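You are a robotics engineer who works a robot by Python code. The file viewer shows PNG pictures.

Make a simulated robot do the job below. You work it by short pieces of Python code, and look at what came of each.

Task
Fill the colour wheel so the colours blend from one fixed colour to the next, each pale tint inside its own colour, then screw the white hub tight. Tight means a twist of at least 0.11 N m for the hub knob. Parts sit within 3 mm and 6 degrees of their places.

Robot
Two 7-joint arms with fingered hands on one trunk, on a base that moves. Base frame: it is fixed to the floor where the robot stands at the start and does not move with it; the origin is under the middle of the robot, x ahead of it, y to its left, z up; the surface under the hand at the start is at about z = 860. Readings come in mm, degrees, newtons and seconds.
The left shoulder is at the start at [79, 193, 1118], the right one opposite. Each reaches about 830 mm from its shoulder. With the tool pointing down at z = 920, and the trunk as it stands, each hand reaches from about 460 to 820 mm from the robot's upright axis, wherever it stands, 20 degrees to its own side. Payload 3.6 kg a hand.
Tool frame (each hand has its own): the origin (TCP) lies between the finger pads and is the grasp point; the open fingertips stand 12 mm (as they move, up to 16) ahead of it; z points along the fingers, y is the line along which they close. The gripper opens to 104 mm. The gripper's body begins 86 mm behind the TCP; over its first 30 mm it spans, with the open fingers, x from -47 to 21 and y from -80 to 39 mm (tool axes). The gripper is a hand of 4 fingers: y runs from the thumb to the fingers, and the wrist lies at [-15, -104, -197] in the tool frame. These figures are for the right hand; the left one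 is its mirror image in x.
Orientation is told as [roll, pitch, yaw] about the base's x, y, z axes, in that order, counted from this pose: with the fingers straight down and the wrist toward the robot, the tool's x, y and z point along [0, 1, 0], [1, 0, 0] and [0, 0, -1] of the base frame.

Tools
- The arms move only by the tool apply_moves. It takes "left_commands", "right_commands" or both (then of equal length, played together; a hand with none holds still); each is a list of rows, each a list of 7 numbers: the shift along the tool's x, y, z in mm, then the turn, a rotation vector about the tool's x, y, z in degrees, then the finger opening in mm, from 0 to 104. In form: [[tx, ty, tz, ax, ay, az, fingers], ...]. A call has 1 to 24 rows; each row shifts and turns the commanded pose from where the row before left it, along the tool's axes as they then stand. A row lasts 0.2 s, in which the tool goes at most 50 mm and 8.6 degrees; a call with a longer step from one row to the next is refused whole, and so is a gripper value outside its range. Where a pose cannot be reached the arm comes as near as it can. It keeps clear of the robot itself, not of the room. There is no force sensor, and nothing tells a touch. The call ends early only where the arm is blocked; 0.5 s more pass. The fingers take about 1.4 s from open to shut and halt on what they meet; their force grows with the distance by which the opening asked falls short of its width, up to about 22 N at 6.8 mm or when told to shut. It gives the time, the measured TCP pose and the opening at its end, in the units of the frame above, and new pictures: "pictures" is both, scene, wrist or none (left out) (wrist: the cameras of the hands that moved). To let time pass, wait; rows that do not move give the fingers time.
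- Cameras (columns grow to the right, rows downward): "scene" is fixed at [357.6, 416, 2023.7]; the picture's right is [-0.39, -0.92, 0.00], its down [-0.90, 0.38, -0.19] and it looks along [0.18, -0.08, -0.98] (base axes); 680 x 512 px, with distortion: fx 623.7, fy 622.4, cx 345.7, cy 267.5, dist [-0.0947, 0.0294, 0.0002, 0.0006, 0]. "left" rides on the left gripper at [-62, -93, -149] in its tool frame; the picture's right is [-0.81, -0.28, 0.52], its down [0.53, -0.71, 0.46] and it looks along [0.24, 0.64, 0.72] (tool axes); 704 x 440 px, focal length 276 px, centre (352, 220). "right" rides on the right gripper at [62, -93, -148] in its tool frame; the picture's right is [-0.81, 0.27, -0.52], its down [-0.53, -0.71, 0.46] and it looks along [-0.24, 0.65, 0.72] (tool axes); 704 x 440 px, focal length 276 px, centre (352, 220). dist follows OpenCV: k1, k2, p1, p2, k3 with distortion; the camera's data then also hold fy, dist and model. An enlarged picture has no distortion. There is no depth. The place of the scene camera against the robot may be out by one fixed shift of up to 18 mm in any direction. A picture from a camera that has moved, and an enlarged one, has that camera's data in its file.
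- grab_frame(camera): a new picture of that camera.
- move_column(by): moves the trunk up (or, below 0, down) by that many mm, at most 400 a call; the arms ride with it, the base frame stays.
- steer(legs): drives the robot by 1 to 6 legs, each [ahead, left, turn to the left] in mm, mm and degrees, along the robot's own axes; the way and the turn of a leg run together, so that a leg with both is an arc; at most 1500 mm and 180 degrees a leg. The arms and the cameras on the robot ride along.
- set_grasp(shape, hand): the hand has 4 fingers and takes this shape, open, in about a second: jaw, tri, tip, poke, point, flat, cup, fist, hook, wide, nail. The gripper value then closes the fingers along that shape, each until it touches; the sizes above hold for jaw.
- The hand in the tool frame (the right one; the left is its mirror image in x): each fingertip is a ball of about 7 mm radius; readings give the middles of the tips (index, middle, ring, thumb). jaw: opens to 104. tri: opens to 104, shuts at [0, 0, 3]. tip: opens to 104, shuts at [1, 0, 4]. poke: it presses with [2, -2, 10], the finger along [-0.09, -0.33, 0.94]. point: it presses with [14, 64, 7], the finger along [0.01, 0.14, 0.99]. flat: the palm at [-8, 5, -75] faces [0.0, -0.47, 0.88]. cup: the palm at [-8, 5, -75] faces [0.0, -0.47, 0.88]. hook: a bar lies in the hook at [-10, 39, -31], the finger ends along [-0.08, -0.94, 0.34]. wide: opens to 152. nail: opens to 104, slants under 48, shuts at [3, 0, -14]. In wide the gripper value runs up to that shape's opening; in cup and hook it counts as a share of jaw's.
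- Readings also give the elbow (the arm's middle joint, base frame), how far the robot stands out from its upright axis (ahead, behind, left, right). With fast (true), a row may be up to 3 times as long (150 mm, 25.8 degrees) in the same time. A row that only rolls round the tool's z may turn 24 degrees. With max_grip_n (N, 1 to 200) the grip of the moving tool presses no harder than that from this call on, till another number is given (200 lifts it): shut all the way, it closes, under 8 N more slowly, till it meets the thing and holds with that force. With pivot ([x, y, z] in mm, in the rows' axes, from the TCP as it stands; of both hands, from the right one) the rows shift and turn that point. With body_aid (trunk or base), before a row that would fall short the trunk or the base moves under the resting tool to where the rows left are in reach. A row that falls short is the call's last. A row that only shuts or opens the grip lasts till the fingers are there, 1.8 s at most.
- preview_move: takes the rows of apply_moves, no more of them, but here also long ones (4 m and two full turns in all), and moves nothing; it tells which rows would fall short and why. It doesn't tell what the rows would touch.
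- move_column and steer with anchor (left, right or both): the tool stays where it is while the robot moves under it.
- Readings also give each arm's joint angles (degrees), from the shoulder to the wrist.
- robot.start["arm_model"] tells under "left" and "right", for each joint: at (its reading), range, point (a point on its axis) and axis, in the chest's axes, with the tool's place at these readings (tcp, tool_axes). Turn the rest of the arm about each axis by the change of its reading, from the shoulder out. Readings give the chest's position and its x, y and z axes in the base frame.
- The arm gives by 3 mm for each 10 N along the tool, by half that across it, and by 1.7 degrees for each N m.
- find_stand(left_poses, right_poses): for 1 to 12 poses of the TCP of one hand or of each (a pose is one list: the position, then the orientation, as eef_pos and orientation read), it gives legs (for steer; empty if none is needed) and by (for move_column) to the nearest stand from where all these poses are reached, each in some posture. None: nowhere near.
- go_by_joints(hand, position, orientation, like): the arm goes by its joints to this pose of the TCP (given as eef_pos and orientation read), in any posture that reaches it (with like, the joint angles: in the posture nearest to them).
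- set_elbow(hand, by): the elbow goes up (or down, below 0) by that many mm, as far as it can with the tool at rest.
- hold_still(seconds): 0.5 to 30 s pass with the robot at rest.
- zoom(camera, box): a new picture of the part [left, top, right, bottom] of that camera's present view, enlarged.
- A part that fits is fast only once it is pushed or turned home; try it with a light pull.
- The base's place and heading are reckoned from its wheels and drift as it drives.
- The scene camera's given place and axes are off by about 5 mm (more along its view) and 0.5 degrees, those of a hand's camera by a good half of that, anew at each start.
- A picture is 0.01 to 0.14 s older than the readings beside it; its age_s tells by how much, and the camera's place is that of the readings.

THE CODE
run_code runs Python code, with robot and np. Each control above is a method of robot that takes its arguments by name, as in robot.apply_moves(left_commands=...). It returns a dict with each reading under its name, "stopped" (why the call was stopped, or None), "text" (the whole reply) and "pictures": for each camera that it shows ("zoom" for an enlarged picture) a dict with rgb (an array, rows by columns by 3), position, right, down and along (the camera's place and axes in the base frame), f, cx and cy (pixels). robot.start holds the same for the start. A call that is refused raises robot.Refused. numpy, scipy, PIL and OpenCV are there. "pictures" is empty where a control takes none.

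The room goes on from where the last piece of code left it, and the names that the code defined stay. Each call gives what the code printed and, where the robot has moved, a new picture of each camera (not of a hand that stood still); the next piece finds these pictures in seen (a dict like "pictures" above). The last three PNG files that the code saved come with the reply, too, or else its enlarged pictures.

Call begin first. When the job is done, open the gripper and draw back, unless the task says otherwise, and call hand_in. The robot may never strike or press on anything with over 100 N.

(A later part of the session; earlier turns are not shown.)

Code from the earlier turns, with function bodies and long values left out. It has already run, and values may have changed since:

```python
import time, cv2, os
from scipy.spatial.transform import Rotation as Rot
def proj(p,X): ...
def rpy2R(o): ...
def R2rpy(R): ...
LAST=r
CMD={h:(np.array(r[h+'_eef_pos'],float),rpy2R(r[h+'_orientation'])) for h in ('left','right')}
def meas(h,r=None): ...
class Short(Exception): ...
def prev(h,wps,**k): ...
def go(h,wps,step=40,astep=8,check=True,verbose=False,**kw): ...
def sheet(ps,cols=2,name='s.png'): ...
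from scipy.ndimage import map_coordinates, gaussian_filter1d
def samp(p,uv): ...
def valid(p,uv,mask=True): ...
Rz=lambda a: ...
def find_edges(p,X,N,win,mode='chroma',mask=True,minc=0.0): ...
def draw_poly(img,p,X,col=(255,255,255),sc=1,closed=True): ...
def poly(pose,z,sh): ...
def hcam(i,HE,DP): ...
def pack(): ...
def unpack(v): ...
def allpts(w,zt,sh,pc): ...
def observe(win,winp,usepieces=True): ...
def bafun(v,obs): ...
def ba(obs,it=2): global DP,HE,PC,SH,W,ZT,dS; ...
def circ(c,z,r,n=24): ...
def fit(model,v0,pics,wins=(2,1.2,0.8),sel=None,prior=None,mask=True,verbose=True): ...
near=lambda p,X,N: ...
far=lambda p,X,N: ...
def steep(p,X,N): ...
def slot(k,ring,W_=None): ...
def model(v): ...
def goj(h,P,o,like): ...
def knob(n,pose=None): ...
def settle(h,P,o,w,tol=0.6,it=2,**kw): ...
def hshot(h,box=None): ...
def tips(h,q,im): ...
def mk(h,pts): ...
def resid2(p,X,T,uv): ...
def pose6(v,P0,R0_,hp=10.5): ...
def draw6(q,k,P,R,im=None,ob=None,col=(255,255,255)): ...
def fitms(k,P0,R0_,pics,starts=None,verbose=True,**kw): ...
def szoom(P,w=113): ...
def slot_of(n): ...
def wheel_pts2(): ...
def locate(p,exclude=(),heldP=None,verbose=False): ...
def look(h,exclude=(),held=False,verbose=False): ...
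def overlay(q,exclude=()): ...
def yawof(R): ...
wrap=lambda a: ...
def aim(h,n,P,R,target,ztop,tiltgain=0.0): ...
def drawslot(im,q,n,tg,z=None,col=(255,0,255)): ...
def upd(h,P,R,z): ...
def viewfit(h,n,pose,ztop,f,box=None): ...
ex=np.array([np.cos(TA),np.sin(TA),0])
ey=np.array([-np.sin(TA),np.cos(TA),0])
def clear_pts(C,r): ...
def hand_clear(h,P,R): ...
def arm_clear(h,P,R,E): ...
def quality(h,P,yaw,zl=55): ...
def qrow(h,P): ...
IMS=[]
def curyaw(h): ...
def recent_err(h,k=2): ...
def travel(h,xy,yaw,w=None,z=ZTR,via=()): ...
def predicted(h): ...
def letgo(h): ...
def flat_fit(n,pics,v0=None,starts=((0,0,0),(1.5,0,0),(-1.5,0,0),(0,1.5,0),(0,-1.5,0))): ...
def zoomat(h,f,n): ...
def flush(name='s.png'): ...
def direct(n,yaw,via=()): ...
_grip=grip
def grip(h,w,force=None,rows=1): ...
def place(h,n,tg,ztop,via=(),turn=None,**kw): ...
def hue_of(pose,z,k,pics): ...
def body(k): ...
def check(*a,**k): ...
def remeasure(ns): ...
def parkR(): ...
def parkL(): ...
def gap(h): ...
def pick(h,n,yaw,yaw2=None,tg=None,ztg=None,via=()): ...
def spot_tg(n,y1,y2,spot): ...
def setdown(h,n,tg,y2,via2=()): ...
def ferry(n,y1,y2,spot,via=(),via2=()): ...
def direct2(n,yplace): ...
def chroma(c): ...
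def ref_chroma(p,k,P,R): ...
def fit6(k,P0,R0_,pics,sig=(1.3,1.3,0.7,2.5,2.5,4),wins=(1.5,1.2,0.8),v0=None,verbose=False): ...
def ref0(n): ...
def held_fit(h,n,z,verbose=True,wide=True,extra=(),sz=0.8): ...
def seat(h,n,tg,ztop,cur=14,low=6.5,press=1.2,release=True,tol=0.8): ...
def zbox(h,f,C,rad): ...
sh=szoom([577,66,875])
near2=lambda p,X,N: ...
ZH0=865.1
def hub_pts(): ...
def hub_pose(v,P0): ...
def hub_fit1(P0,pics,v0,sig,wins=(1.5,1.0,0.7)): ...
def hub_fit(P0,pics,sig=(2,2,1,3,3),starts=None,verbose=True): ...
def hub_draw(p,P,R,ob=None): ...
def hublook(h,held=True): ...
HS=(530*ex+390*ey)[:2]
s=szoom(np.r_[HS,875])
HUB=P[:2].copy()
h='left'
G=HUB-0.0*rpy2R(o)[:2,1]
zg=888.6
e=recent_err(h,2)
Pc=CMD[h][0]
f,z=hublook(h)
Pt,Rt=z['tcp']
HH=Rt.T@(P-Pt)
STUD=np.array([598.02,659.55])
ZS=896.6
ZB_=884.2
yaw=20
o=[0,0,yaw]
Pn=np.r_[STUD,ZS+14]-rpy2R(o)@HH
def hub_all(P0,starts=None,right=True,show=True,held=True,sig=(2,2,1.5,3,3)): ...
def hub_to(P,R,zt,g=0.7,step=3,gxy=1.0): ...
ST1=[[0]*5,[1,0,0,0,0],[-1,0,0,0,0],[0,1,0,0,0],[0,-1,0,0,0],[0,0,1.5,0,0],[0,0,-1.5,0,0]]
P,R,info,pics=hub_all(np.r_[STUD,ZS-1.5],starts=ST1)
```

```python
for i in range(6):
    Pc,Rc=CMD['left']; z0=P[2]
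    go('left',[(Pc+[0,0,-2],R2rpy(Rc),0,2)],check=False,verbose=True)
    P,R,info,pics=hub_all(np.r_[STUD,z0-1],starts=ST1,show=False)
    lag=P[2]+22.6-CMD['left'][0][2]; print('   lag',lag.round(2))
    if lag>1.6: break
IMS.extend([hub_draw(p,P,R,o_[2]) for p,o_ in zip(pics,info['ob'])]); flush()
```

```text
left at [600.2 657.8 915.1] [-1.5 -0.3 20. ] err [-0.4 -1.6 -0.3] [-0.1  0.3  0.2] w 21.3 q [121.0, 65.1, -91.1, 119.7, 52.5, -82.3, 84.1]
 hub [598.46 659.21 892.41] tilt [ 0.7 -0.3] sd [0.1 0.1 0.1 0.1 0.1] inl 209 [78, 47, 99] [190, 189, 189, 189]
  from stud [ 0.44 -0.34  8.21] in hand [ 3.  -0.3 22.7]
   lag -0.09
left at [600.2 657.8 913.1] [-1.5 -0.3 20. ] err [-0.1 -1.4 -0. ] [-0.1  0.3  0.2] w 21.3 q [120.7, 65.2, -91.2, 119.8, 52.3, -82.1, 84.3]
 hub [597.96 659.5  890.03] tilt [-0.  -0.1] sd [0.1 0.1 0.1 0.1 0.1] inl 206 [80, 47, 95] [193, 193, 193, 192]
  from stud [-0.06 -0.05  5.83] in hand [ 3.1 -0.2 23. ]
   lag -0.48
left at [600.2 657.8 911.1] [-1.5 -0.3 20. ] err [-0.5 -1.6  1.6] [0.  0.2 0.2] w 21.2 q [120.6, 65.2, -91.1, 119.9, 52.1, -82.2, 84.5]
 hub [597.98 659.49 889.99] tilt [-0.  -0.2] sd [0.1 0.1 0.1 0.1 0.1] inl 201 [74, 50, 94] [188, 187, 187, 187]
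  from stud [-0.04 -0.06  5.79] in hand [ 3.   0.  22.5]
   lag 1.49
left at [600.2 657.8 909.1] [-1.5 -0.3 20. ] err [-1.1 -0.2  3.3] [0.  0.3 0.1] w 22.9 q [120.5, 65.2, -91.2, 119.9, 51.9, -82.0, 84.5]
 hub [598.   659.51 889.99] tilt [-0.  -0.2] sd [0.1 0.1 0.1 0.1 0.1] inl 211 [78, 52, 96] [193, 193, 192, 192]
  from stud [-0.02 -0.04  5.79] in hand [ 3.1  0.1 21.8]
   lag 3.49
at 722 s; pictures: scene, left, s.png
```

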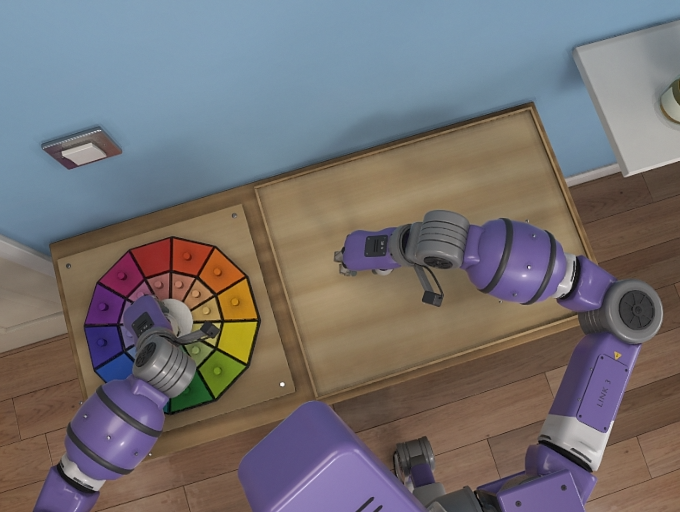

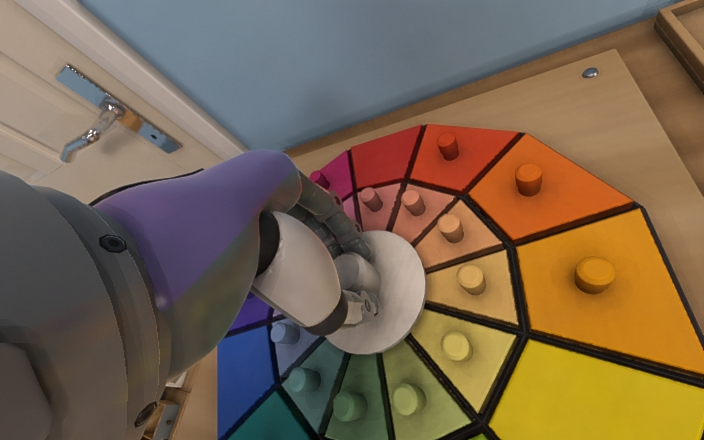

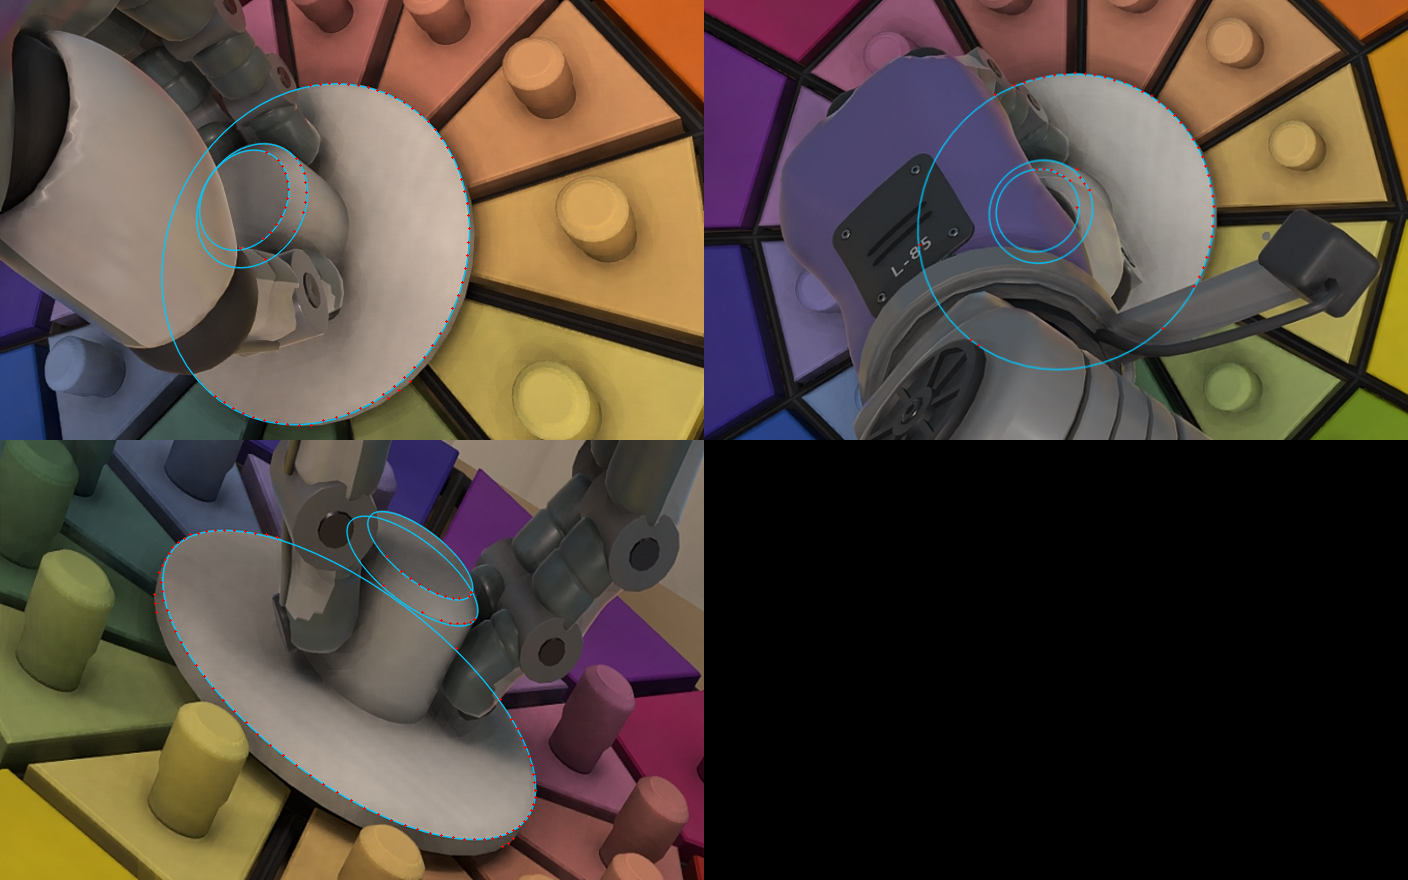

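```python
def twist(ang,dz=0.0,piv=None,w=0,per=8,**kw):
    Pc,Rc=CMD['left']; piv=np.r_[STUD-[-0.3,-0.5] if piv is None else piv,0]
    k=int(np.ceil(abs(ang)/per)); wps=[]
    for i in range(1,k+1):
        D=Rz(ang*i/k); wps.append((piv+D@(Pc-piv)+[0,0,dz*i/k],R2rpy(D@Rc),w))
    ok,t=prev('left',wps[::3]+wps[-1:],astep=30)
    if not ok: raise Short(t)
    return go('left',wps,astep=8.5,check=False,verbose=True,**kw)
Pc,Rc=CMD['left']; go('left',[(Pc+[0,0,1.6],R2rpy(Rc),0,2)],check=False)
twist(-55,-0.2); P,R,info,pics=hub_all(np.r_[STUD,P[2]],starts=ST1,show=False)
twist(-55,-0.2); P,R,info,pics=hub_all(np.r_[STUD,P[2]],starts=ST1); flush(); print(LAST['left_fingertips'])
```

```text
left at [597.6 657.2 910.5] [ -1.5  -0.3 -35. ] err [-0.8  0.5  1.2] [-0.  -0.   0.1] w 22.8 q [121.4, 74.0, -91.7, 109.3, 86.0, -51.1, 8.0]
 hub [598.04 659.64 889.66] tilt [ 0.1 -0.2] sd [0.  0.  0.1 0.1 0.1] inl 256 [93, 92, 98] [237, 236, 236, 236]
  from stud [0.02 0.09 5.46] in hand [ 2.7 -0.7 22.2]
left at [595.6 659.  910.3] [ -1.5  -0.3 -90. ] err [-0.3  0.5  1.7] [-0.5 -0.1 -0. ] w 23.0 q [114.8, 61.5, -83.2, 81.4, 122.0, -76.2, -68.1]
 hub [598.08 659.75 889.38] tilt [ 0.  -0.3] sd [0.  0.  0.1 0.1 0.1] inl 246 [93, 74, 99] [220, 220, 219, 219]
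  from stud [0.06 0.2  5.18] in hand [ 3.  -0.6 22. ]
[[-7.5, 16.4, 3.2], [7.4, 18.0, 2.4], [25.2, -4.4, -66.2], [0.5, -20.9, 3.9]]
at 726 s; pictures: scene, left, s.png
```

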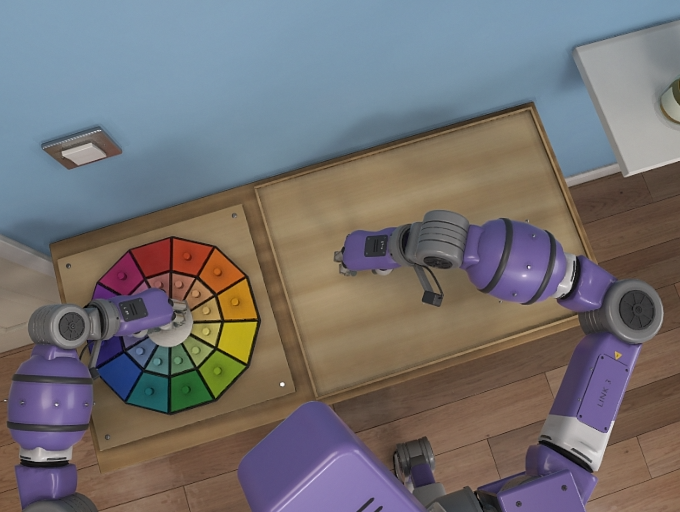

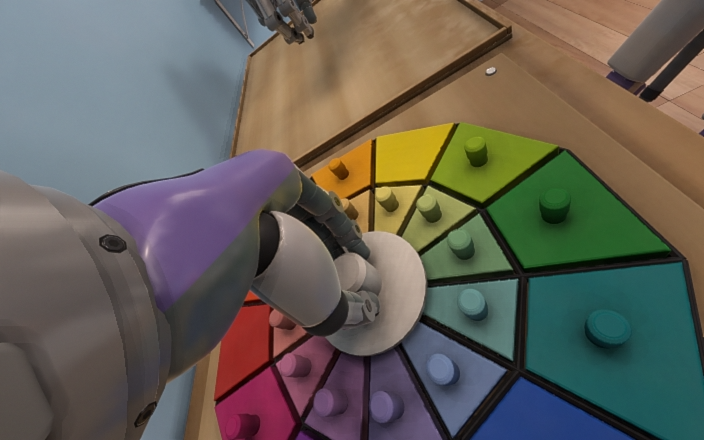

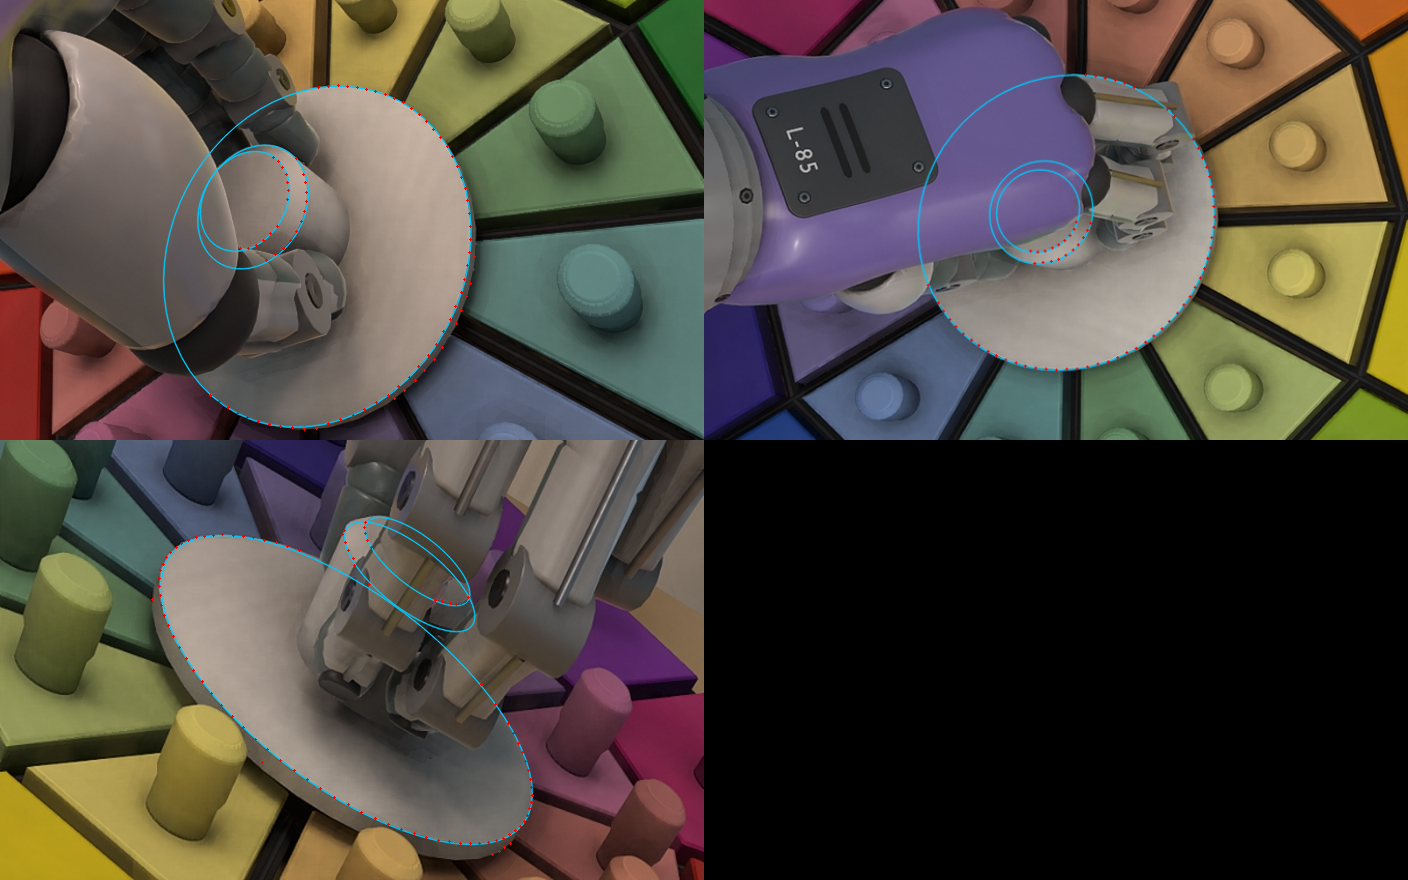

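```python
def hub_tex(p,P):
    xs=np.arange(-42,42.01,0.3); Y,X=np.meshgrid(-xs,-xs); r=np.hypot(X,Y); Z=P[2]+np.clip(9-(r-15)*6/29,3,9)
    uv=proj(p,np.stack([X+P[0],Y+P[1],Z],-1)); I=samp(p,uv); g=I.mean(2)
    m=(r>21)&(r<41)&valid(p,uv)&(np.linalg.norm(chroma(I)-[.348,.334,.318],axis=2)<0.04)
    if m.sum()<500: return None
    m&=g>0.72*np.percentile(g[m],80)
    gm=np.hypot(*np.gradient(cv2.GaussianBlur(g,(0,0),1.2))); m&=cv2.dilate((gm>2.5).astype(np.uint8),np.ones((9,9),np.uint8))==0
    m=cv2.erode(m.astype(np.uint8),np.ones((5,5),np.uint8)).astype(np.float32)
    b=lambda a,s:cv2.GaussianBlur(a.astype(np.float32),(0,0),s)
    lo=b(g*m,5)/np.maximum(b(m,5),1e-3); hp=np.clip((g-lo)/np.maximum(lo,1),-0.03,0.03)*m
    return b(hp,1.0)*m,m,X,Y
def stripe(p,P):
    t=hub_tex(p,P)
    if t is None: return None
    hp,m,X,Y=t; s=m>0; A=np.arange(0,180,0.5); sc=[]
    for a in np.radians(A):
        u=np.round((-X[s]*np.sin(a)+Y[s]*np.cos(a))/0.4).astype(int)+120
        S=np.bincount(u,hp[s],241); C=np.bincount(u,minlength=241); sc.append((S*S/(C+10)).sum())
    sc=gaussian_filter1d(np.array(sc),2,mode='wrap'); return float(A[sc.argmax()]),round(float(sc.max()/np.median(sc)),1),int(s.sum())
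HZ=P.copy(); print('stripe',stripe(pics[1],P),stripe(pics[0],P), 'tray',stripe(sh,np.array([577.6,66.35,865.1])))
def regrip(y0,force=10):
    h='left'; _grip(h,46); Pc,Rc=CMD[h]; y=curyaw(h); wps=[]
    k=max(1,int(np.ceil(abs(y0-y)/8)))
    for i in range(1,k+1):
        o=[0,0,y+(y0-y)*i/k]; wps.append((np.r_[STUD+[0.3,0.4],HZ[2]+22.8]-rpy2R(o)@[1.0,-0.3,0],o,46))
    go(h,wps,astep=8.5,check=False)
    f,z=hublook(h,False); Pt,Rt=z['tcp']; d=np.r_[STUD,HZ[2]+22.8]-Rt@[1.0,-0.3,0]-Pt
    if np.linalg.norm(d)>1.3: go(h,[(CMD[h][0]+0.7*d,[0,0,y0],46)],check=False)
    _grip(h,0,force); _grip(h,0,None,3); print(' regrip off',d.round(1),'gap',round(gap(h),1),LAST['left_width'])
def stroke(y0=30,ang=-120,force=10,show=False):
    global HZ
    regrip(y0,force); twist(ang,max(ang/360*2,884.2-HZ[2]))
    P,R,info,pics=hub_all(HZ+[0,0,-0.4],starts=ST1[:1]+ST1[-2:],show=show)
    print('  dz',(P[2]-HZ[2]).round(2),'stripe',stripe(pics[1],P),stripe(pics[0],P)); HZ=P.copy(); return pics
for i in range(3): pics=stroke(show=(i==2))
flush()
```

```text
stripe (65.0, 4.4, 13397) (48.5, 4.1, 13362) tray (66.5, 7.4, 36343)
 regrip off [ 0.2 -0.3 -0.4] gap 37.9 21.8
left at [597.2 659.8 911.5] [  0.   0. -90.] err [0.2 0.  1.8] [-0.6 -0.1 -0.3] w 21.5 q [117.7, 62.3, -86.4, 82.5, 122.9, -74.6, -69.1]
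 hub [598.07 659.61 888.81] tilt [0. 0.] sd [0.  0.  0.1 0.1 0.1] inl 185 [98, 81, 33] [173, 172, 157]
  from stud [0.05 0.06 4.61] in hand [ 0.4  0.7 23.6]
  dz -0.57 stripe (62.5, 2.4, 14304) (104.5, 3.3, 14268)
 regrip off [ 1.7 -2.1 -1.5] gap 37.2 20.7
left at [595.4 659.5 909.9] [  0.   0. -90.] err [1.5 0.6 1.7] [-0.5 -0.1  0. ] w 21.7 q [119.3, 62.6, -88.2, 82.9, 123.6, -73.9, -69.0]
 hub [598.13 659.78 888.56] tilt [-0.  -0.1] sd [0.  0.  0.1 0.1 0.1] inl 253 [96, 78, 97] [219, 218, 196]
  from stud [0.11 0.23 4.36] in hand [ 0.7  0.3 22.5]
  dz -0.25 stripe (170.0, 2.0, 13796) (173.5, 2.2, 14271)
 regrip off [ 0.7 -2.9 -2.4] gap 37.2 23.2
left at [595.2 660.4 909. ] [  0.   0. -90.] err [1.4 0.1 3.5] [-0.7 -0.2  0.2] w 23.4 q [122.6, 63.0, -91.6, 83.3, 125.2, -73.1, -69.2]
 hub [598.13 659.68 887.86] tilt [ 0.1 -0. ] sd [0.  0.  0.1 0.1 0.2] inl 181 [99, 77, 30] [164, 161, 156]
  from stud [0.11 0.13 3.66] in hand [ 1.   1.2 23.7]
  dz -0.7 stripe (50.0, 3.0, 14094) (51.0, 3.5, 14560)
at 759 s; pictures: scene, s.png
```

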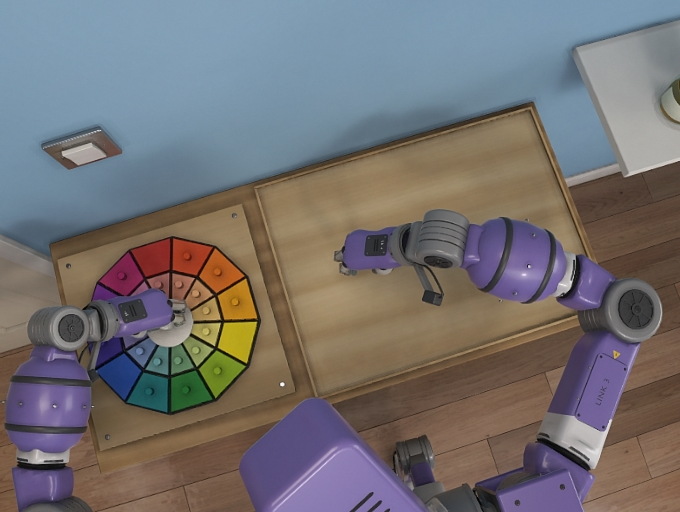

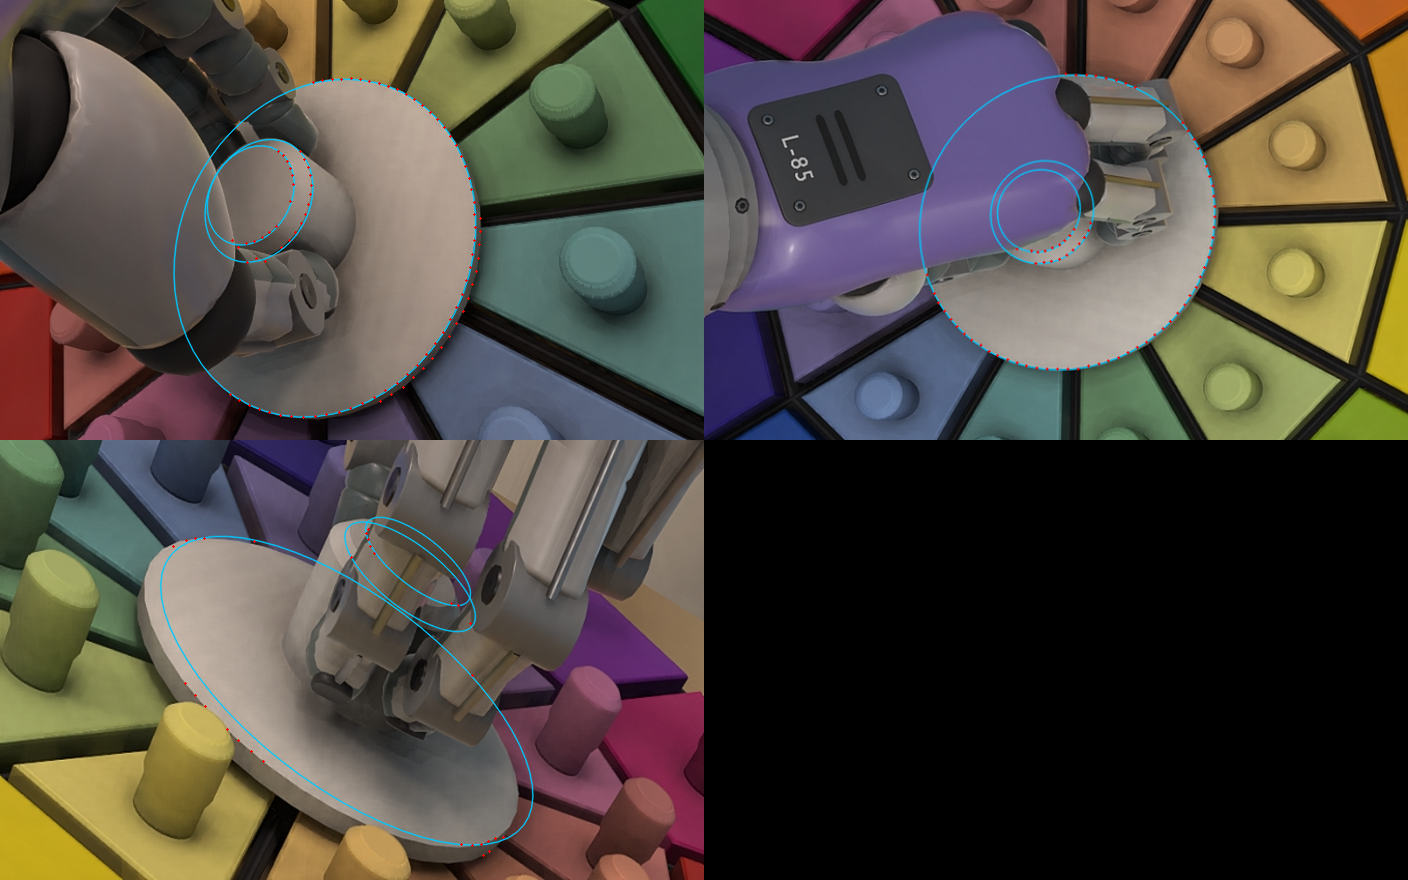

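```python
SL=[]
def camyaw(z): return R2rpy(z['tcp'][1])[2]
def stroke(y0=30,ang=-120,force=10,show=False):
    global HZ
    regrip(y0,force); twist(ang,max(ang/360*1.5,min(0,884.2-HZ[2])))
    P,R,info,pics=hub_all(HZ+[0,0,-0.4],starts=ST1[:1]+ST1[-2:],show=show,right=False)
    a=stripe(pics[0],P); lag=camyaw(pics[0])-curyaw('left')
    print('  dz',(P[2]-HZ[2]).round(2),'stripe',stripe(pics[1],P),a,'lag',round(lag,2),'tips',LAST['left_fingertips']); SL.append((P[2],a,lag,pics)); HZ=P.copy(); return pics
print('lag',camyaw(pics[0])-curyaw('left'))
for i in range(5):
    pics=stroke(show=(i==4))
    if HZ[2]<885.0: break
flush()
```

```text
lag 0.4366406584093738
 regrip off [ 0.8 -3.8 -2.2] gap 38.6 23.1
left at [594.7 660.6 908.6] [  0.   0. -90.] err [ 1.7 -0.   4.4] [-0.6 -0.3  0.1] w 22.4 q [120.2, 62.9, -90.0, 83.1, 124.3, -73.0, -69.6]
 hub [598.1  659.71 887.39] tilt [ 0.3 -0.1] sd [0.1 0.1 0.2 0.2 0.2] inl 166 [98, 76] [148, 148, 147]
  from stud [0.08 0.16 3.19] in hand [ 1.1  1.3 23.9]
  dz -0.47 stripe (106.5, 1.8, 13962) (109.0, 3.0, 14292) lag 1.01 tips [[-8.6, 16.6, 4.5], [9.0, 19.2, 3.8], [24.9, -4.0, -65.9], [0.7, -18.6, 1.5]]
clock: 776.2
left_eef_pos: [599.4, 665.5, 916.1]
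left_orientation: [-0.2, -0.2, 30.2]
left_width: 46.1
left_shape: tri
left_fingertips: [[-8.7, 29.4, 3.9], [9.1, 30.2, 4.1], [24.5, -6.9, -55.1], [0.3, -30.9, 3.2]]
left_joint angles: [125.9, 62.0, -97.3, 118.7, 53.1, -88.3, 94.6]
left_elbow: [340.7, 866.4, 1127.1]
right_eef_pos: [538.4, 299.6, 951.6]
right_orientation: [0.0, -0.2, 60.0]
right_width: 23.4
right_shape: tri
right_fingertips: [[9.2, 18.9, 3.8], [-9.0, 19.0, 3.5], [-24.4, -6.7, -54.6], [-0.2, -19.6, 3.1]]
right_joint angles: [116.2, 50.5, -78.3, 108.5, 95.1, -61.6, -9.3]
right_elbow: [300.5, -4.6, 1107.0]
left joints allow a turn about the tool's z of: [230.0, -100.0]
trunk travel left (down, up): [-351.0, 185.0]
robot x, y, heading: [44.9, 437.5, -6.1]
stands out: [581.0, 272.0, 522.0, 485.0]
chest position: [106.8, 433.8, 1130.8]
chest axes: [[0.8488, -0.0876, -0.5214], [0.1027, 0.9947, 0.0], [0.5187, -0.0536, 0.8533]]
Traceback (most recent call last):
  File "code71", line 12, in <module>
    pics=stroke(show=(i==4))
  File "code71", line 6, in stroke
    regrip(y0,force); twist(ang,max(ang/360*1.5,min(0,884.2-HZ[2])))
    ~~~~~~^^^^^^^^^^
  File "code70", line 27, in regrip
    go(h,wps,astep=8.5,check=False)
    ~~^^^^^^^^^^^^^^^^^^^^^^^^^^^^^
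  File "code10", line 44, in go
    print(r['text']); CMD[h]=(Pm,Rm); raise Short(str(r['stopped']))
                                      ^^^^^^^^^^^^^^^^^^^^^^^^^^^^^^
Short: None
at 776 s; pictures: scene, left, 1468_zoom.png, 1475_zoom.png, 1476_zoom.png
```

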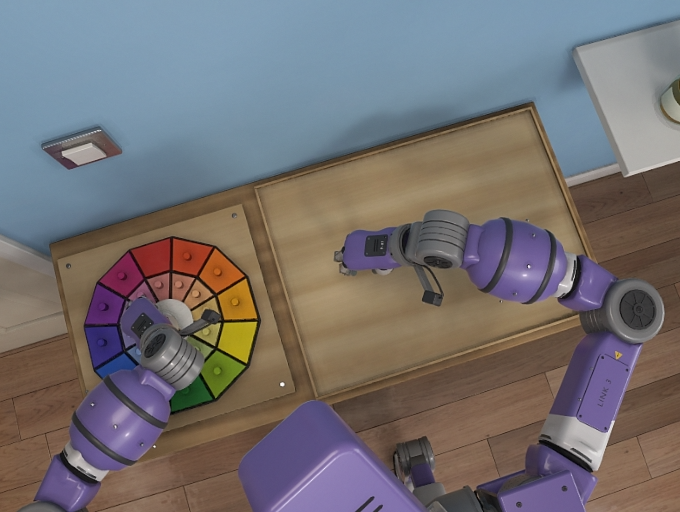

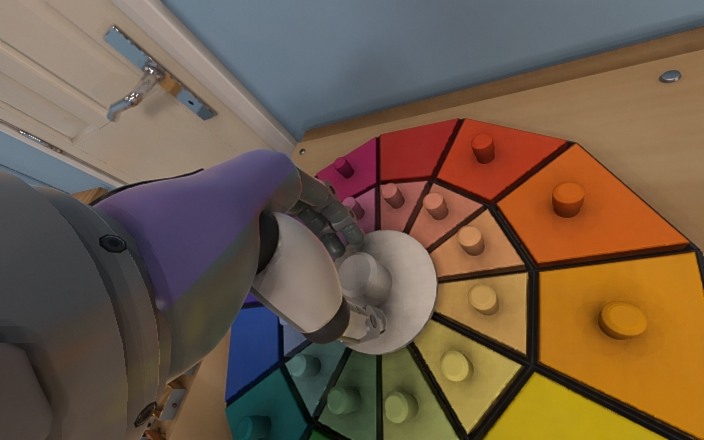

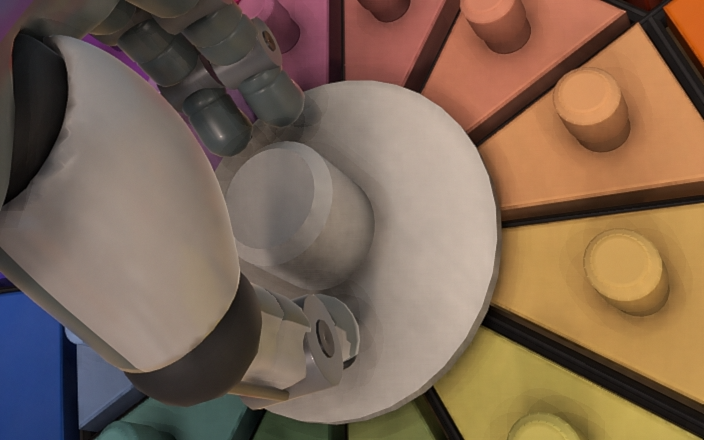

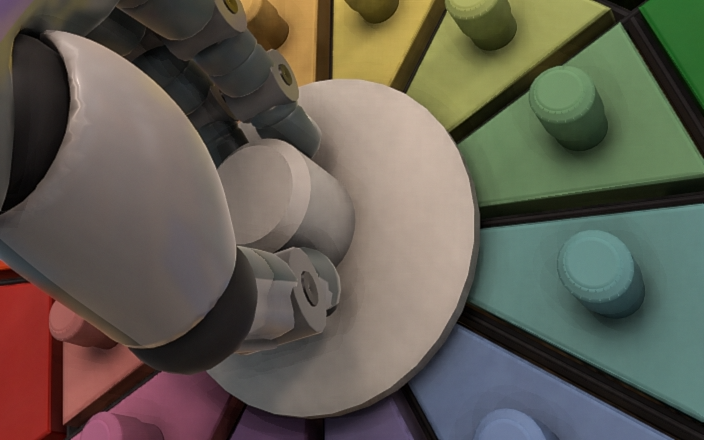

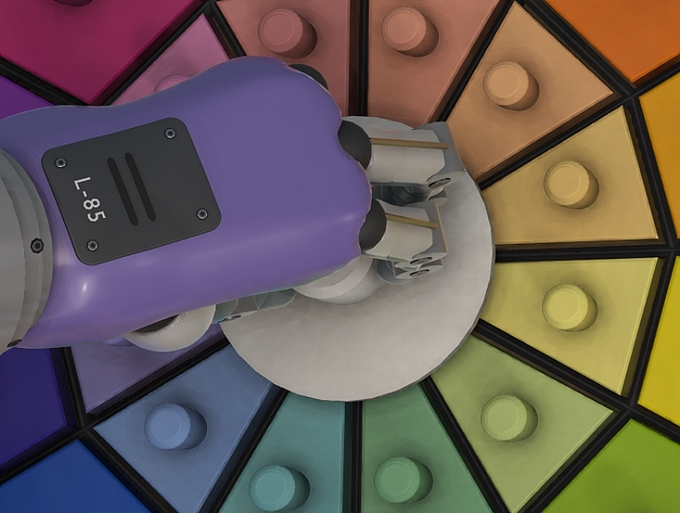

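```python
def resync(h='left'):
    f,z=hublook(h,False); Pt,Rt=z['tcp']; Pm,Rm=meas(h)
    CMD[h]=(0.65*Pt+0.35*Pm,Rot.from_matrix([Rt,Rm,CMD[h][1]]).mean().as_matrix()); return z
def regrip(y0,force=10):
    h='left'; _grip(h,46); resync(); y=curyaw(h); wps=[]
    k=max(1,int(np.ceil(abs(y0-y)/8)))
    T=lambda o:np.r_[STUD,HZ[2]+22.6]-rpy2R(o)@[1.0,0.0,0]
    for i in range(1,k+1):
        o=[0,0,y+(y0-y)*i/k]; wps.append((T(o),o,46))
    go(h,wps,astep=8.5,check=False); o=[0,0,y0]
    for _ in range(2):
        resync(); d=T(o)-CMD[h][0]
        if np.linalg.norm(d)<1.2: break
        go(h,[(CMD[h][0]+0.85*d,o,46)],check=False)
    _grip(h,0,force); _grip(h,0,None,3); print(' regrip off',d.round(1),'gap',round(gap(h),1),LAST['left_width'])
def twist(ang,dz=0.0,w=0,per=8,**kw):
    Pc,Rc=CMD['left']; piv=np.r_[STUD,0]
    k=int(np.ceil(abs(ang)/per)); wps=[]
    for i in range(1,k+1):
        D=Rz(ang*i/k); wps.append((piv+D@(Pc-piv)+[0,0,dz*i/k],R2rpy(D@Rc),w))
    ok,t=prev('left',wps[::3]+wps[-1:],astep=30)
    if not ok: raise Short(t)
    return go('left',wps,astep=8.5,check=False,verbose=True,**kw)
for i in range(4):
    pics=stroke(show=(i==3))
    if HZ[2]<885.0: break
flush()
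```

```text
regrip off [ 1.   0.3 -1.1] gap 37.5 21.6
left at [597.1 659.7 909.6] [  0.   0. -90.] err [ 0.2 -0.5 -0.2] [-0.7 -0.1 -0.2] w 21.6 q [118.4, 62.1, -88.4, 82.3, 123.8, -73.4, -69.8]
 hub [598.09 659.72 886.95] tilt [ 0.2 -0.2] sd [0.1 0.1 0.2 0.2 0.2] inl 163 [97, 76] [148, 148, 148]
  from stud [0.07 0.17 2.75] in hand [ 0.5 -0.2 22.5]
  dz -0.44 stripe (65.5, 2.3, 13862) (89.0, 2.0, 13863) lag -0.07 tips [[-9.2, 16.6, 4.0], [9.3, 16.1, 4.1], [25.3, -4.4, -66.8], [-1.2, -19.8, 3.1]]
 regrip off [0.4 0.5 0. ] gap 38.5 22.6
left at [596.8 660.1 909. ] [  0.   -0.1 -90. ] err [-0.7 -0.7  0.2] [-0.4  0.3 -0.4] w 22.2 q [122.4, 62.2, -93.3, 82.4, 125.9, -72.8, -70.5]
 hub [598.08 659.72 886.59] tilt [ 0.2 -0.1] sd [0.1 0.1 0.2 0.2 0.2] inl 164 [97, 76] [152, 152, 152]
  from stud [0.06 0.17 2.39] in hand [ 1.8  0.4 22.5]
  dz -0.37 stripe (48.5, 2.6, 13500) (50.0, 4.8, 13278) lag -0.08 tips [[-8.0, 16.2, 3.9], [9.0, 18.3, 3.7], [25.1, -5.3, -66.5], [0.2, -20.3, 2.6]]
 regrip off [0.1 0.7 0. ] gap 37.0 21.4
left at [596.5 660.  908.7] [ -0.2  -0.1 -90. ] err [-0.5  0.   0.1] [-0.1  0.2  0. ] w 24.2 q [122.0, 62.2, -93.2, 82.5, 125.6, -72.5, -70.2]
 hub [598.1  659.74 886.13] tilt [ 0.2 -0.2] sd [0.1 0.1 0.2 0.2 0.2] inl 156 [95, 74] [146, 146, 146]
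  from stud [0.08 0.19 1.93] in hand [ 2.1  0.3 21.8]
  dz -0.45 stripe (63.0, 1.9, 13234) (109.5, 2.8, 13099) lag 0.15 tips [[-9.7, 15.8, 4.1], [8.4, 17.3, 3.9], [26.2, -4.5, -65.4], [0.4, -19.9, 1.9]]
 regrip off [-0.5  0.7  1.1] gap 38.2 22.3
left at [596.9 659.5 908.1] [  0.   0. -90.] err [-0.2  2.4  0.4] [-0.5  0.1 -0. ] w 21.5 q [122.5, 62.3, -94.2, 82.3, 126.2, -71.9, -70.8]
 hub [598.06 659.56 885.9 ] tilt [ 0.2 -0.1] sd [0.1 0.1 0.2 0.2 0.2] inl 163 [95, 79] [154, 154, 154]
  from stud [0.04 0.01 1.7 ] in hand [ 0.4  1.3 22.5]
  dz -0.23 stripe (63.5, 2.3, 13687) (102.0, 2.2, 14286) lag 0.69 tips [[-8.5, 18.3, 3.7], [8.7, 18.2, 4.5], [25.0, -4.3, -66.1], [-0.8, -18.9, 3.1]]
at 819 s; pictures: scene, left, s.png
```

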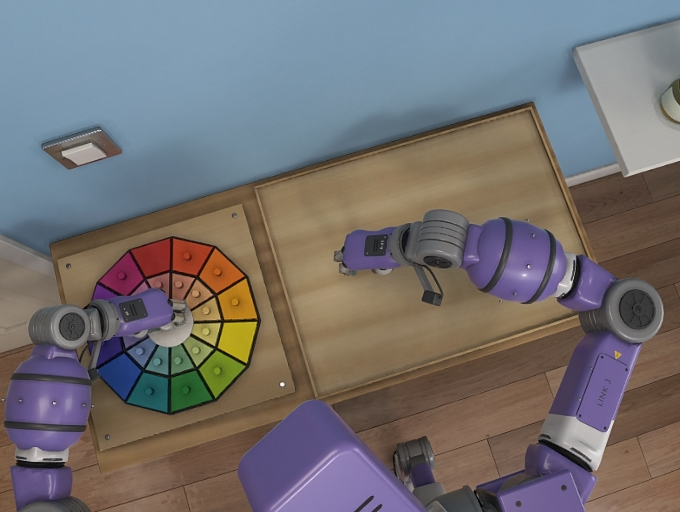

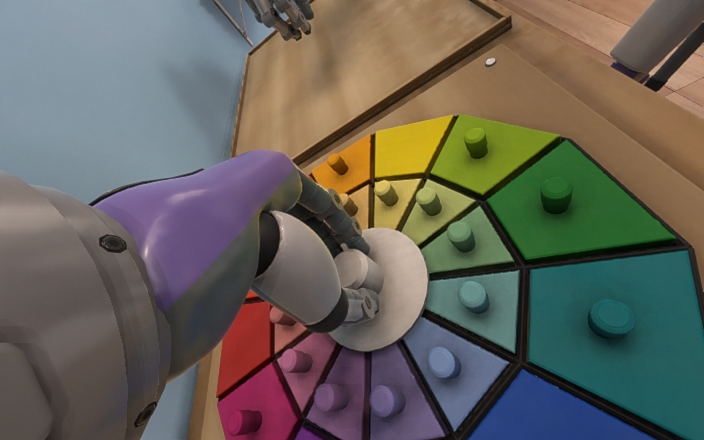

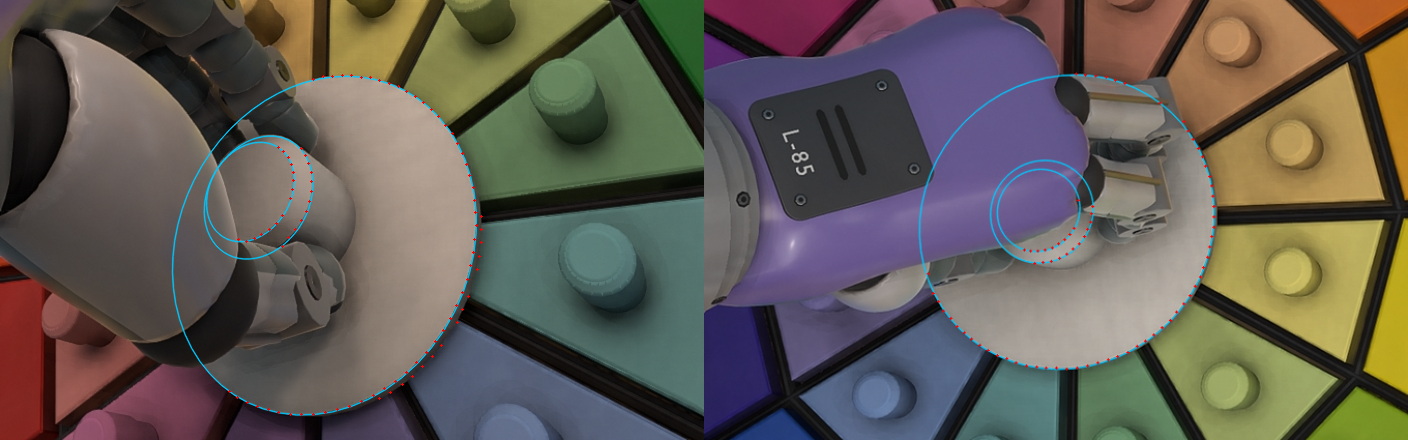

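```python
def rot_tex(t,a):
    n_=t.shape[0]; M=cv2.getRotationMatrix2D(((n_-1)/2,(n_-1)/2),a,1); return cv2.warpAffine(t,M,(n_,n_))
tr=hub_tex(sh,np.array([577.64,66.35,865.1])); REFT=tr[0].copy(); REFM=tr[1].copy()
def match(p,P,ref=None,refm=None,step=1.0):
    t=hub_tex(p,P)
    if t is None: return None
    ref=REFT if ref is None else ref; refm=REFM if refm is None else refm
    A=np.arange(0,360,step); sc=[]
    for a in A:
        r_=rot_tex(ref,a); m=rot_tex(refm,a)*t[1]
        sc.append((r_*t[0]*m).sum()/np.sqrt((r_*r_*m).sum()*(t[0]**2*m).sum()+1e-12))
    sc=np.array(sc); return A,sc,t
def angle(pics,P):
    S=0
    for p in pics:
        r=match(p,P); S=S+r[1]
    S=S/len(pics); i=S.argmax(); far_=abs((r[0]-r[0][i]+180)%360-180)>12
    y0,y1,y2=S[i-1],S[i],S[(i+1)%360]
    return round(r[0][i]+0.5*(y0-y2)/(y0-2*y1+y2),1),round(float(S[i]),2),round(float(S[far_].max()),2)
for zz,a,lag,pics in SL: print(round(zz,2),angle(pics[:2],np.r_[STUD,zz]),angle(pics[:1],np.r_[STUD,zz]),angle(pics[1:2],np.r_[STUD,zz]),round(lag,2))
sheet([np.repeat(np.clip(128+t*12000,0,255).astype(np.uint8)[...,None],3,2) for t in [REFT]+[hub_tex(p,np.r_[STUD,s_[0]])[0] for s_ in SL[-3:] for p in s_[3]]],cols=4)
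```

```text
887.39 (np.float64(221.9), 0.23, 0.19) (np.float64(222.3), 0.27, 0.24) (np.float64(92.9), 0.22, 0.2) 1.01
886.95 (np.float64(102.4), 0.31, 0.17) (np.float64(102.7), 0.32, 0.21) (np.float64(102.2), 0.31, 0.2) -0.07
886.59 (np.float64(343.1), 0.44, 0.18) (np.float64(343.4), 0.51, 0.2) (np.float64(342.7), 0.37, 0.19) -0.08
886.13 (np.float64(222.5), 0.22, 0.21) (np.float64(222.6), 0.27, 0.24) (np.float64(90.5), 0.21, 0.18) 0.15
885.9 (np.float64(107.0), 0.36, 0.21) (np.float64(107.2), 0.35, 0.23) (np.float64(106.9), 0.37, 0.21) 0.69
at 819 s; pictures: s.png
```

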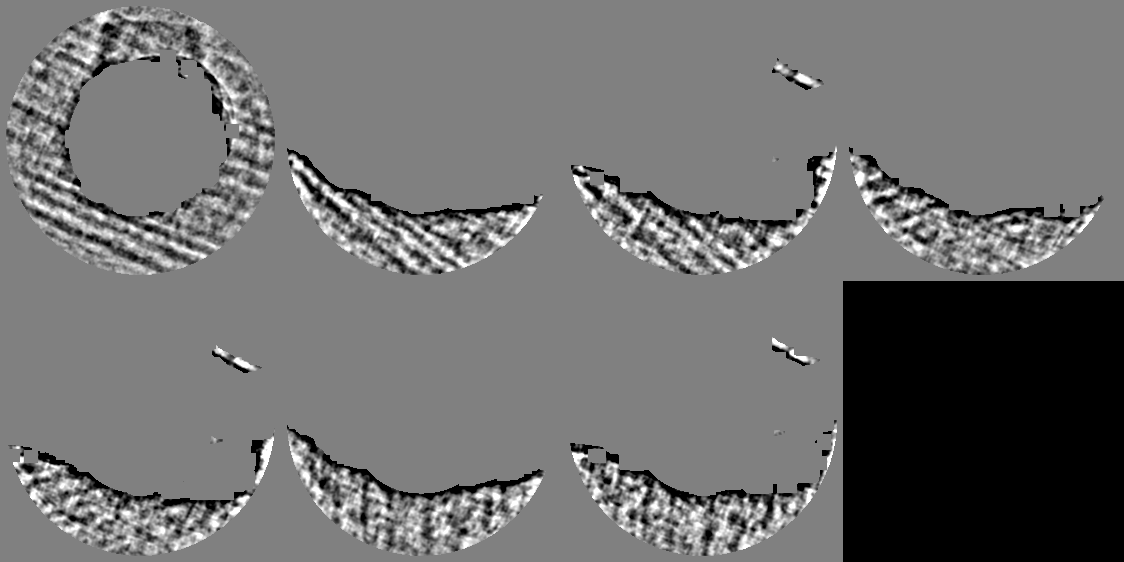

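```python
def hubstate(held=True,expect=None):
    global HZ
    P,R,info,pics=hub_all(HZ,starts=ST1[:1]+ST1[-2:],show=False,right=False,held=held,sig=(0.3,0.3,1,0.3,0.3))
    P=np.r_[STUD+[0.05,0.1],P[2]]; HZ=P.copy()
    a=angle(pics,P); a1=angle(pics[:1],P); lag=camyaw(pics[0])-curyaw('left')
    print('   hand',round(camyaw(pics[0]),2),'hub',[float(x) for x in a],[float(x) for x in a1],'z',P[2].round(2),'lag',round(lag,2),LAST['left_fingertips'][:2],LAST['left_fingertips'][3]); return a,pics
regrip(30,10); a,pics=hubstate()
for i in range(4):
    twist(-30,-0.1); a,pics=hubstate()
```

```text
regrip off [-0.4 -0.1  0.3] gap 37.6 20.7
 hub [598.13 659.54 886.03] tilt [0.1 0.1] sd [0.1 0.1 0.3 0.2 0.2] inl 113 [80, 49] [107, 106, 105]
  from stud [ 0.11 -0.01  1.83] in hand [ 0.9 -0.4 22.3]
   hand 29.99 hub [107.7, 0.5, 0.2] [107.5, 0.44, 0.22] z 886.03 lag 0.01 [[-8.7, 16.3, 3.8], [9.9, 16.7, 3.6]] [0.6, -21.1, 2.7]
left at [598.4 658.5 908.1] [-0.1  0.  -0. ] err [ 0.1 -1.1  0.5] [0.4 0.1 0. ] w 20.2 q [132.1, 69.5, -105.1, 119.1, 57.7, -64.8, 64.2]
 hub [598.   659.49 886.05] tilt [0.1 0.1] sd [0.1 0.1 0.2 0.2 0.2] inl 152 [87, 75] [144, 144, 144]
  from stud [-0.02 -0.06  1.85] in hand [ 0.2 -0.1 22.3]
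   hand 0.37 hub [94.1, 0.52, 0.25] [94.2, 0.55, 0.25] z 886.05 lag 0.39 [[-8.7, 16.3, 3.8], [9.9, 16.7, 3.6]] [-3.0, -20.3, 2.2]
left at [597.8 658.4 908. ] [ -0.1   0.  -30. ] err [-0.6 -3.4  0.6] [-0.3  0.   0.1] w 18.6 q [130.8, 73.2, -104.7, 111.9, 79.2, -48.2, 19.3]
 hub [598.05 659.6  885.81] tilt [0.2 0.1] sd [0.1 0.1 0.2 0.2 0.2] inl 154 [84, 78] [141, 139, 138]
  from stud [0.03 0.05 1.61] in hand [ 4.9 -0.8 22.2]
   hand -29.68 hub [88.0, 0.5, 0.24] [88.0, 0.49, 0.31] z 885.81 lag 0.34 [[-8.9, 14.4, 3.1], [8.4, 17.9, 4.9]] [-4.7, -19.4, 2.9]
left at [597.3 658.7 907.9] [ -0.1   0.  -60. ] err [-3.7 -3.4  1.3] [-0.2  0.4 -0.2] w 19.0 q [125.5, 70.2, -98.8, 98.7, 110.5, -52.8, -33.2]
 hub [598.09 659.62 885.64] tilt [0.1 0.1] sd [0.1 0.1 0.2 0.2 0.2] inl 140 [73, 78] [133, 133, 133]
  from stud [0.07 0.07 1.44] in hand [ 5.9 -1.4 22.2]
   hand -60.02 hub [88.0, 0.36, 0.19] [88.1, 0.35, 0.26] z 885.64 lag -0.0 [[-9.4, 12.2, 3.0], [8.2, 17.5, 2.7]] [-7.2, -17.0, 3.4]
left at [596.9 659.2 907.8] [ -0.1   0.  -90. ] err [-4.4 -1.6  0.2] [ 0.1  0.5 -0.2] w 17.9 q [121.7, 61.9, -94.8, 82.7, 125.8, -71.4, -70.6]
 hub [598.25 659.6  886.07] tilt [ 0.  -0.3] sd [0.1 0.1 0.2 0.2 0.2] inl 122 [76, 64] [100, 100, 99]
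  from stud [0.23 0.05 1.87] in hand [ 5.5 -1.2 21.8]
   hand -89.97 hub [87.6, 0.26, 0.17] [87.2, 0.27, 0.22] z 886.07 lag 0.05 [[-9.4, 12.2, 3.0], [8.2, 17.5, 2.7]] [-11.7, -13.2, 2.3]
at 832 s; pictures: scene, left, 1572_zoom.png, 1576_zoom.png, 1577_zoom.png
```

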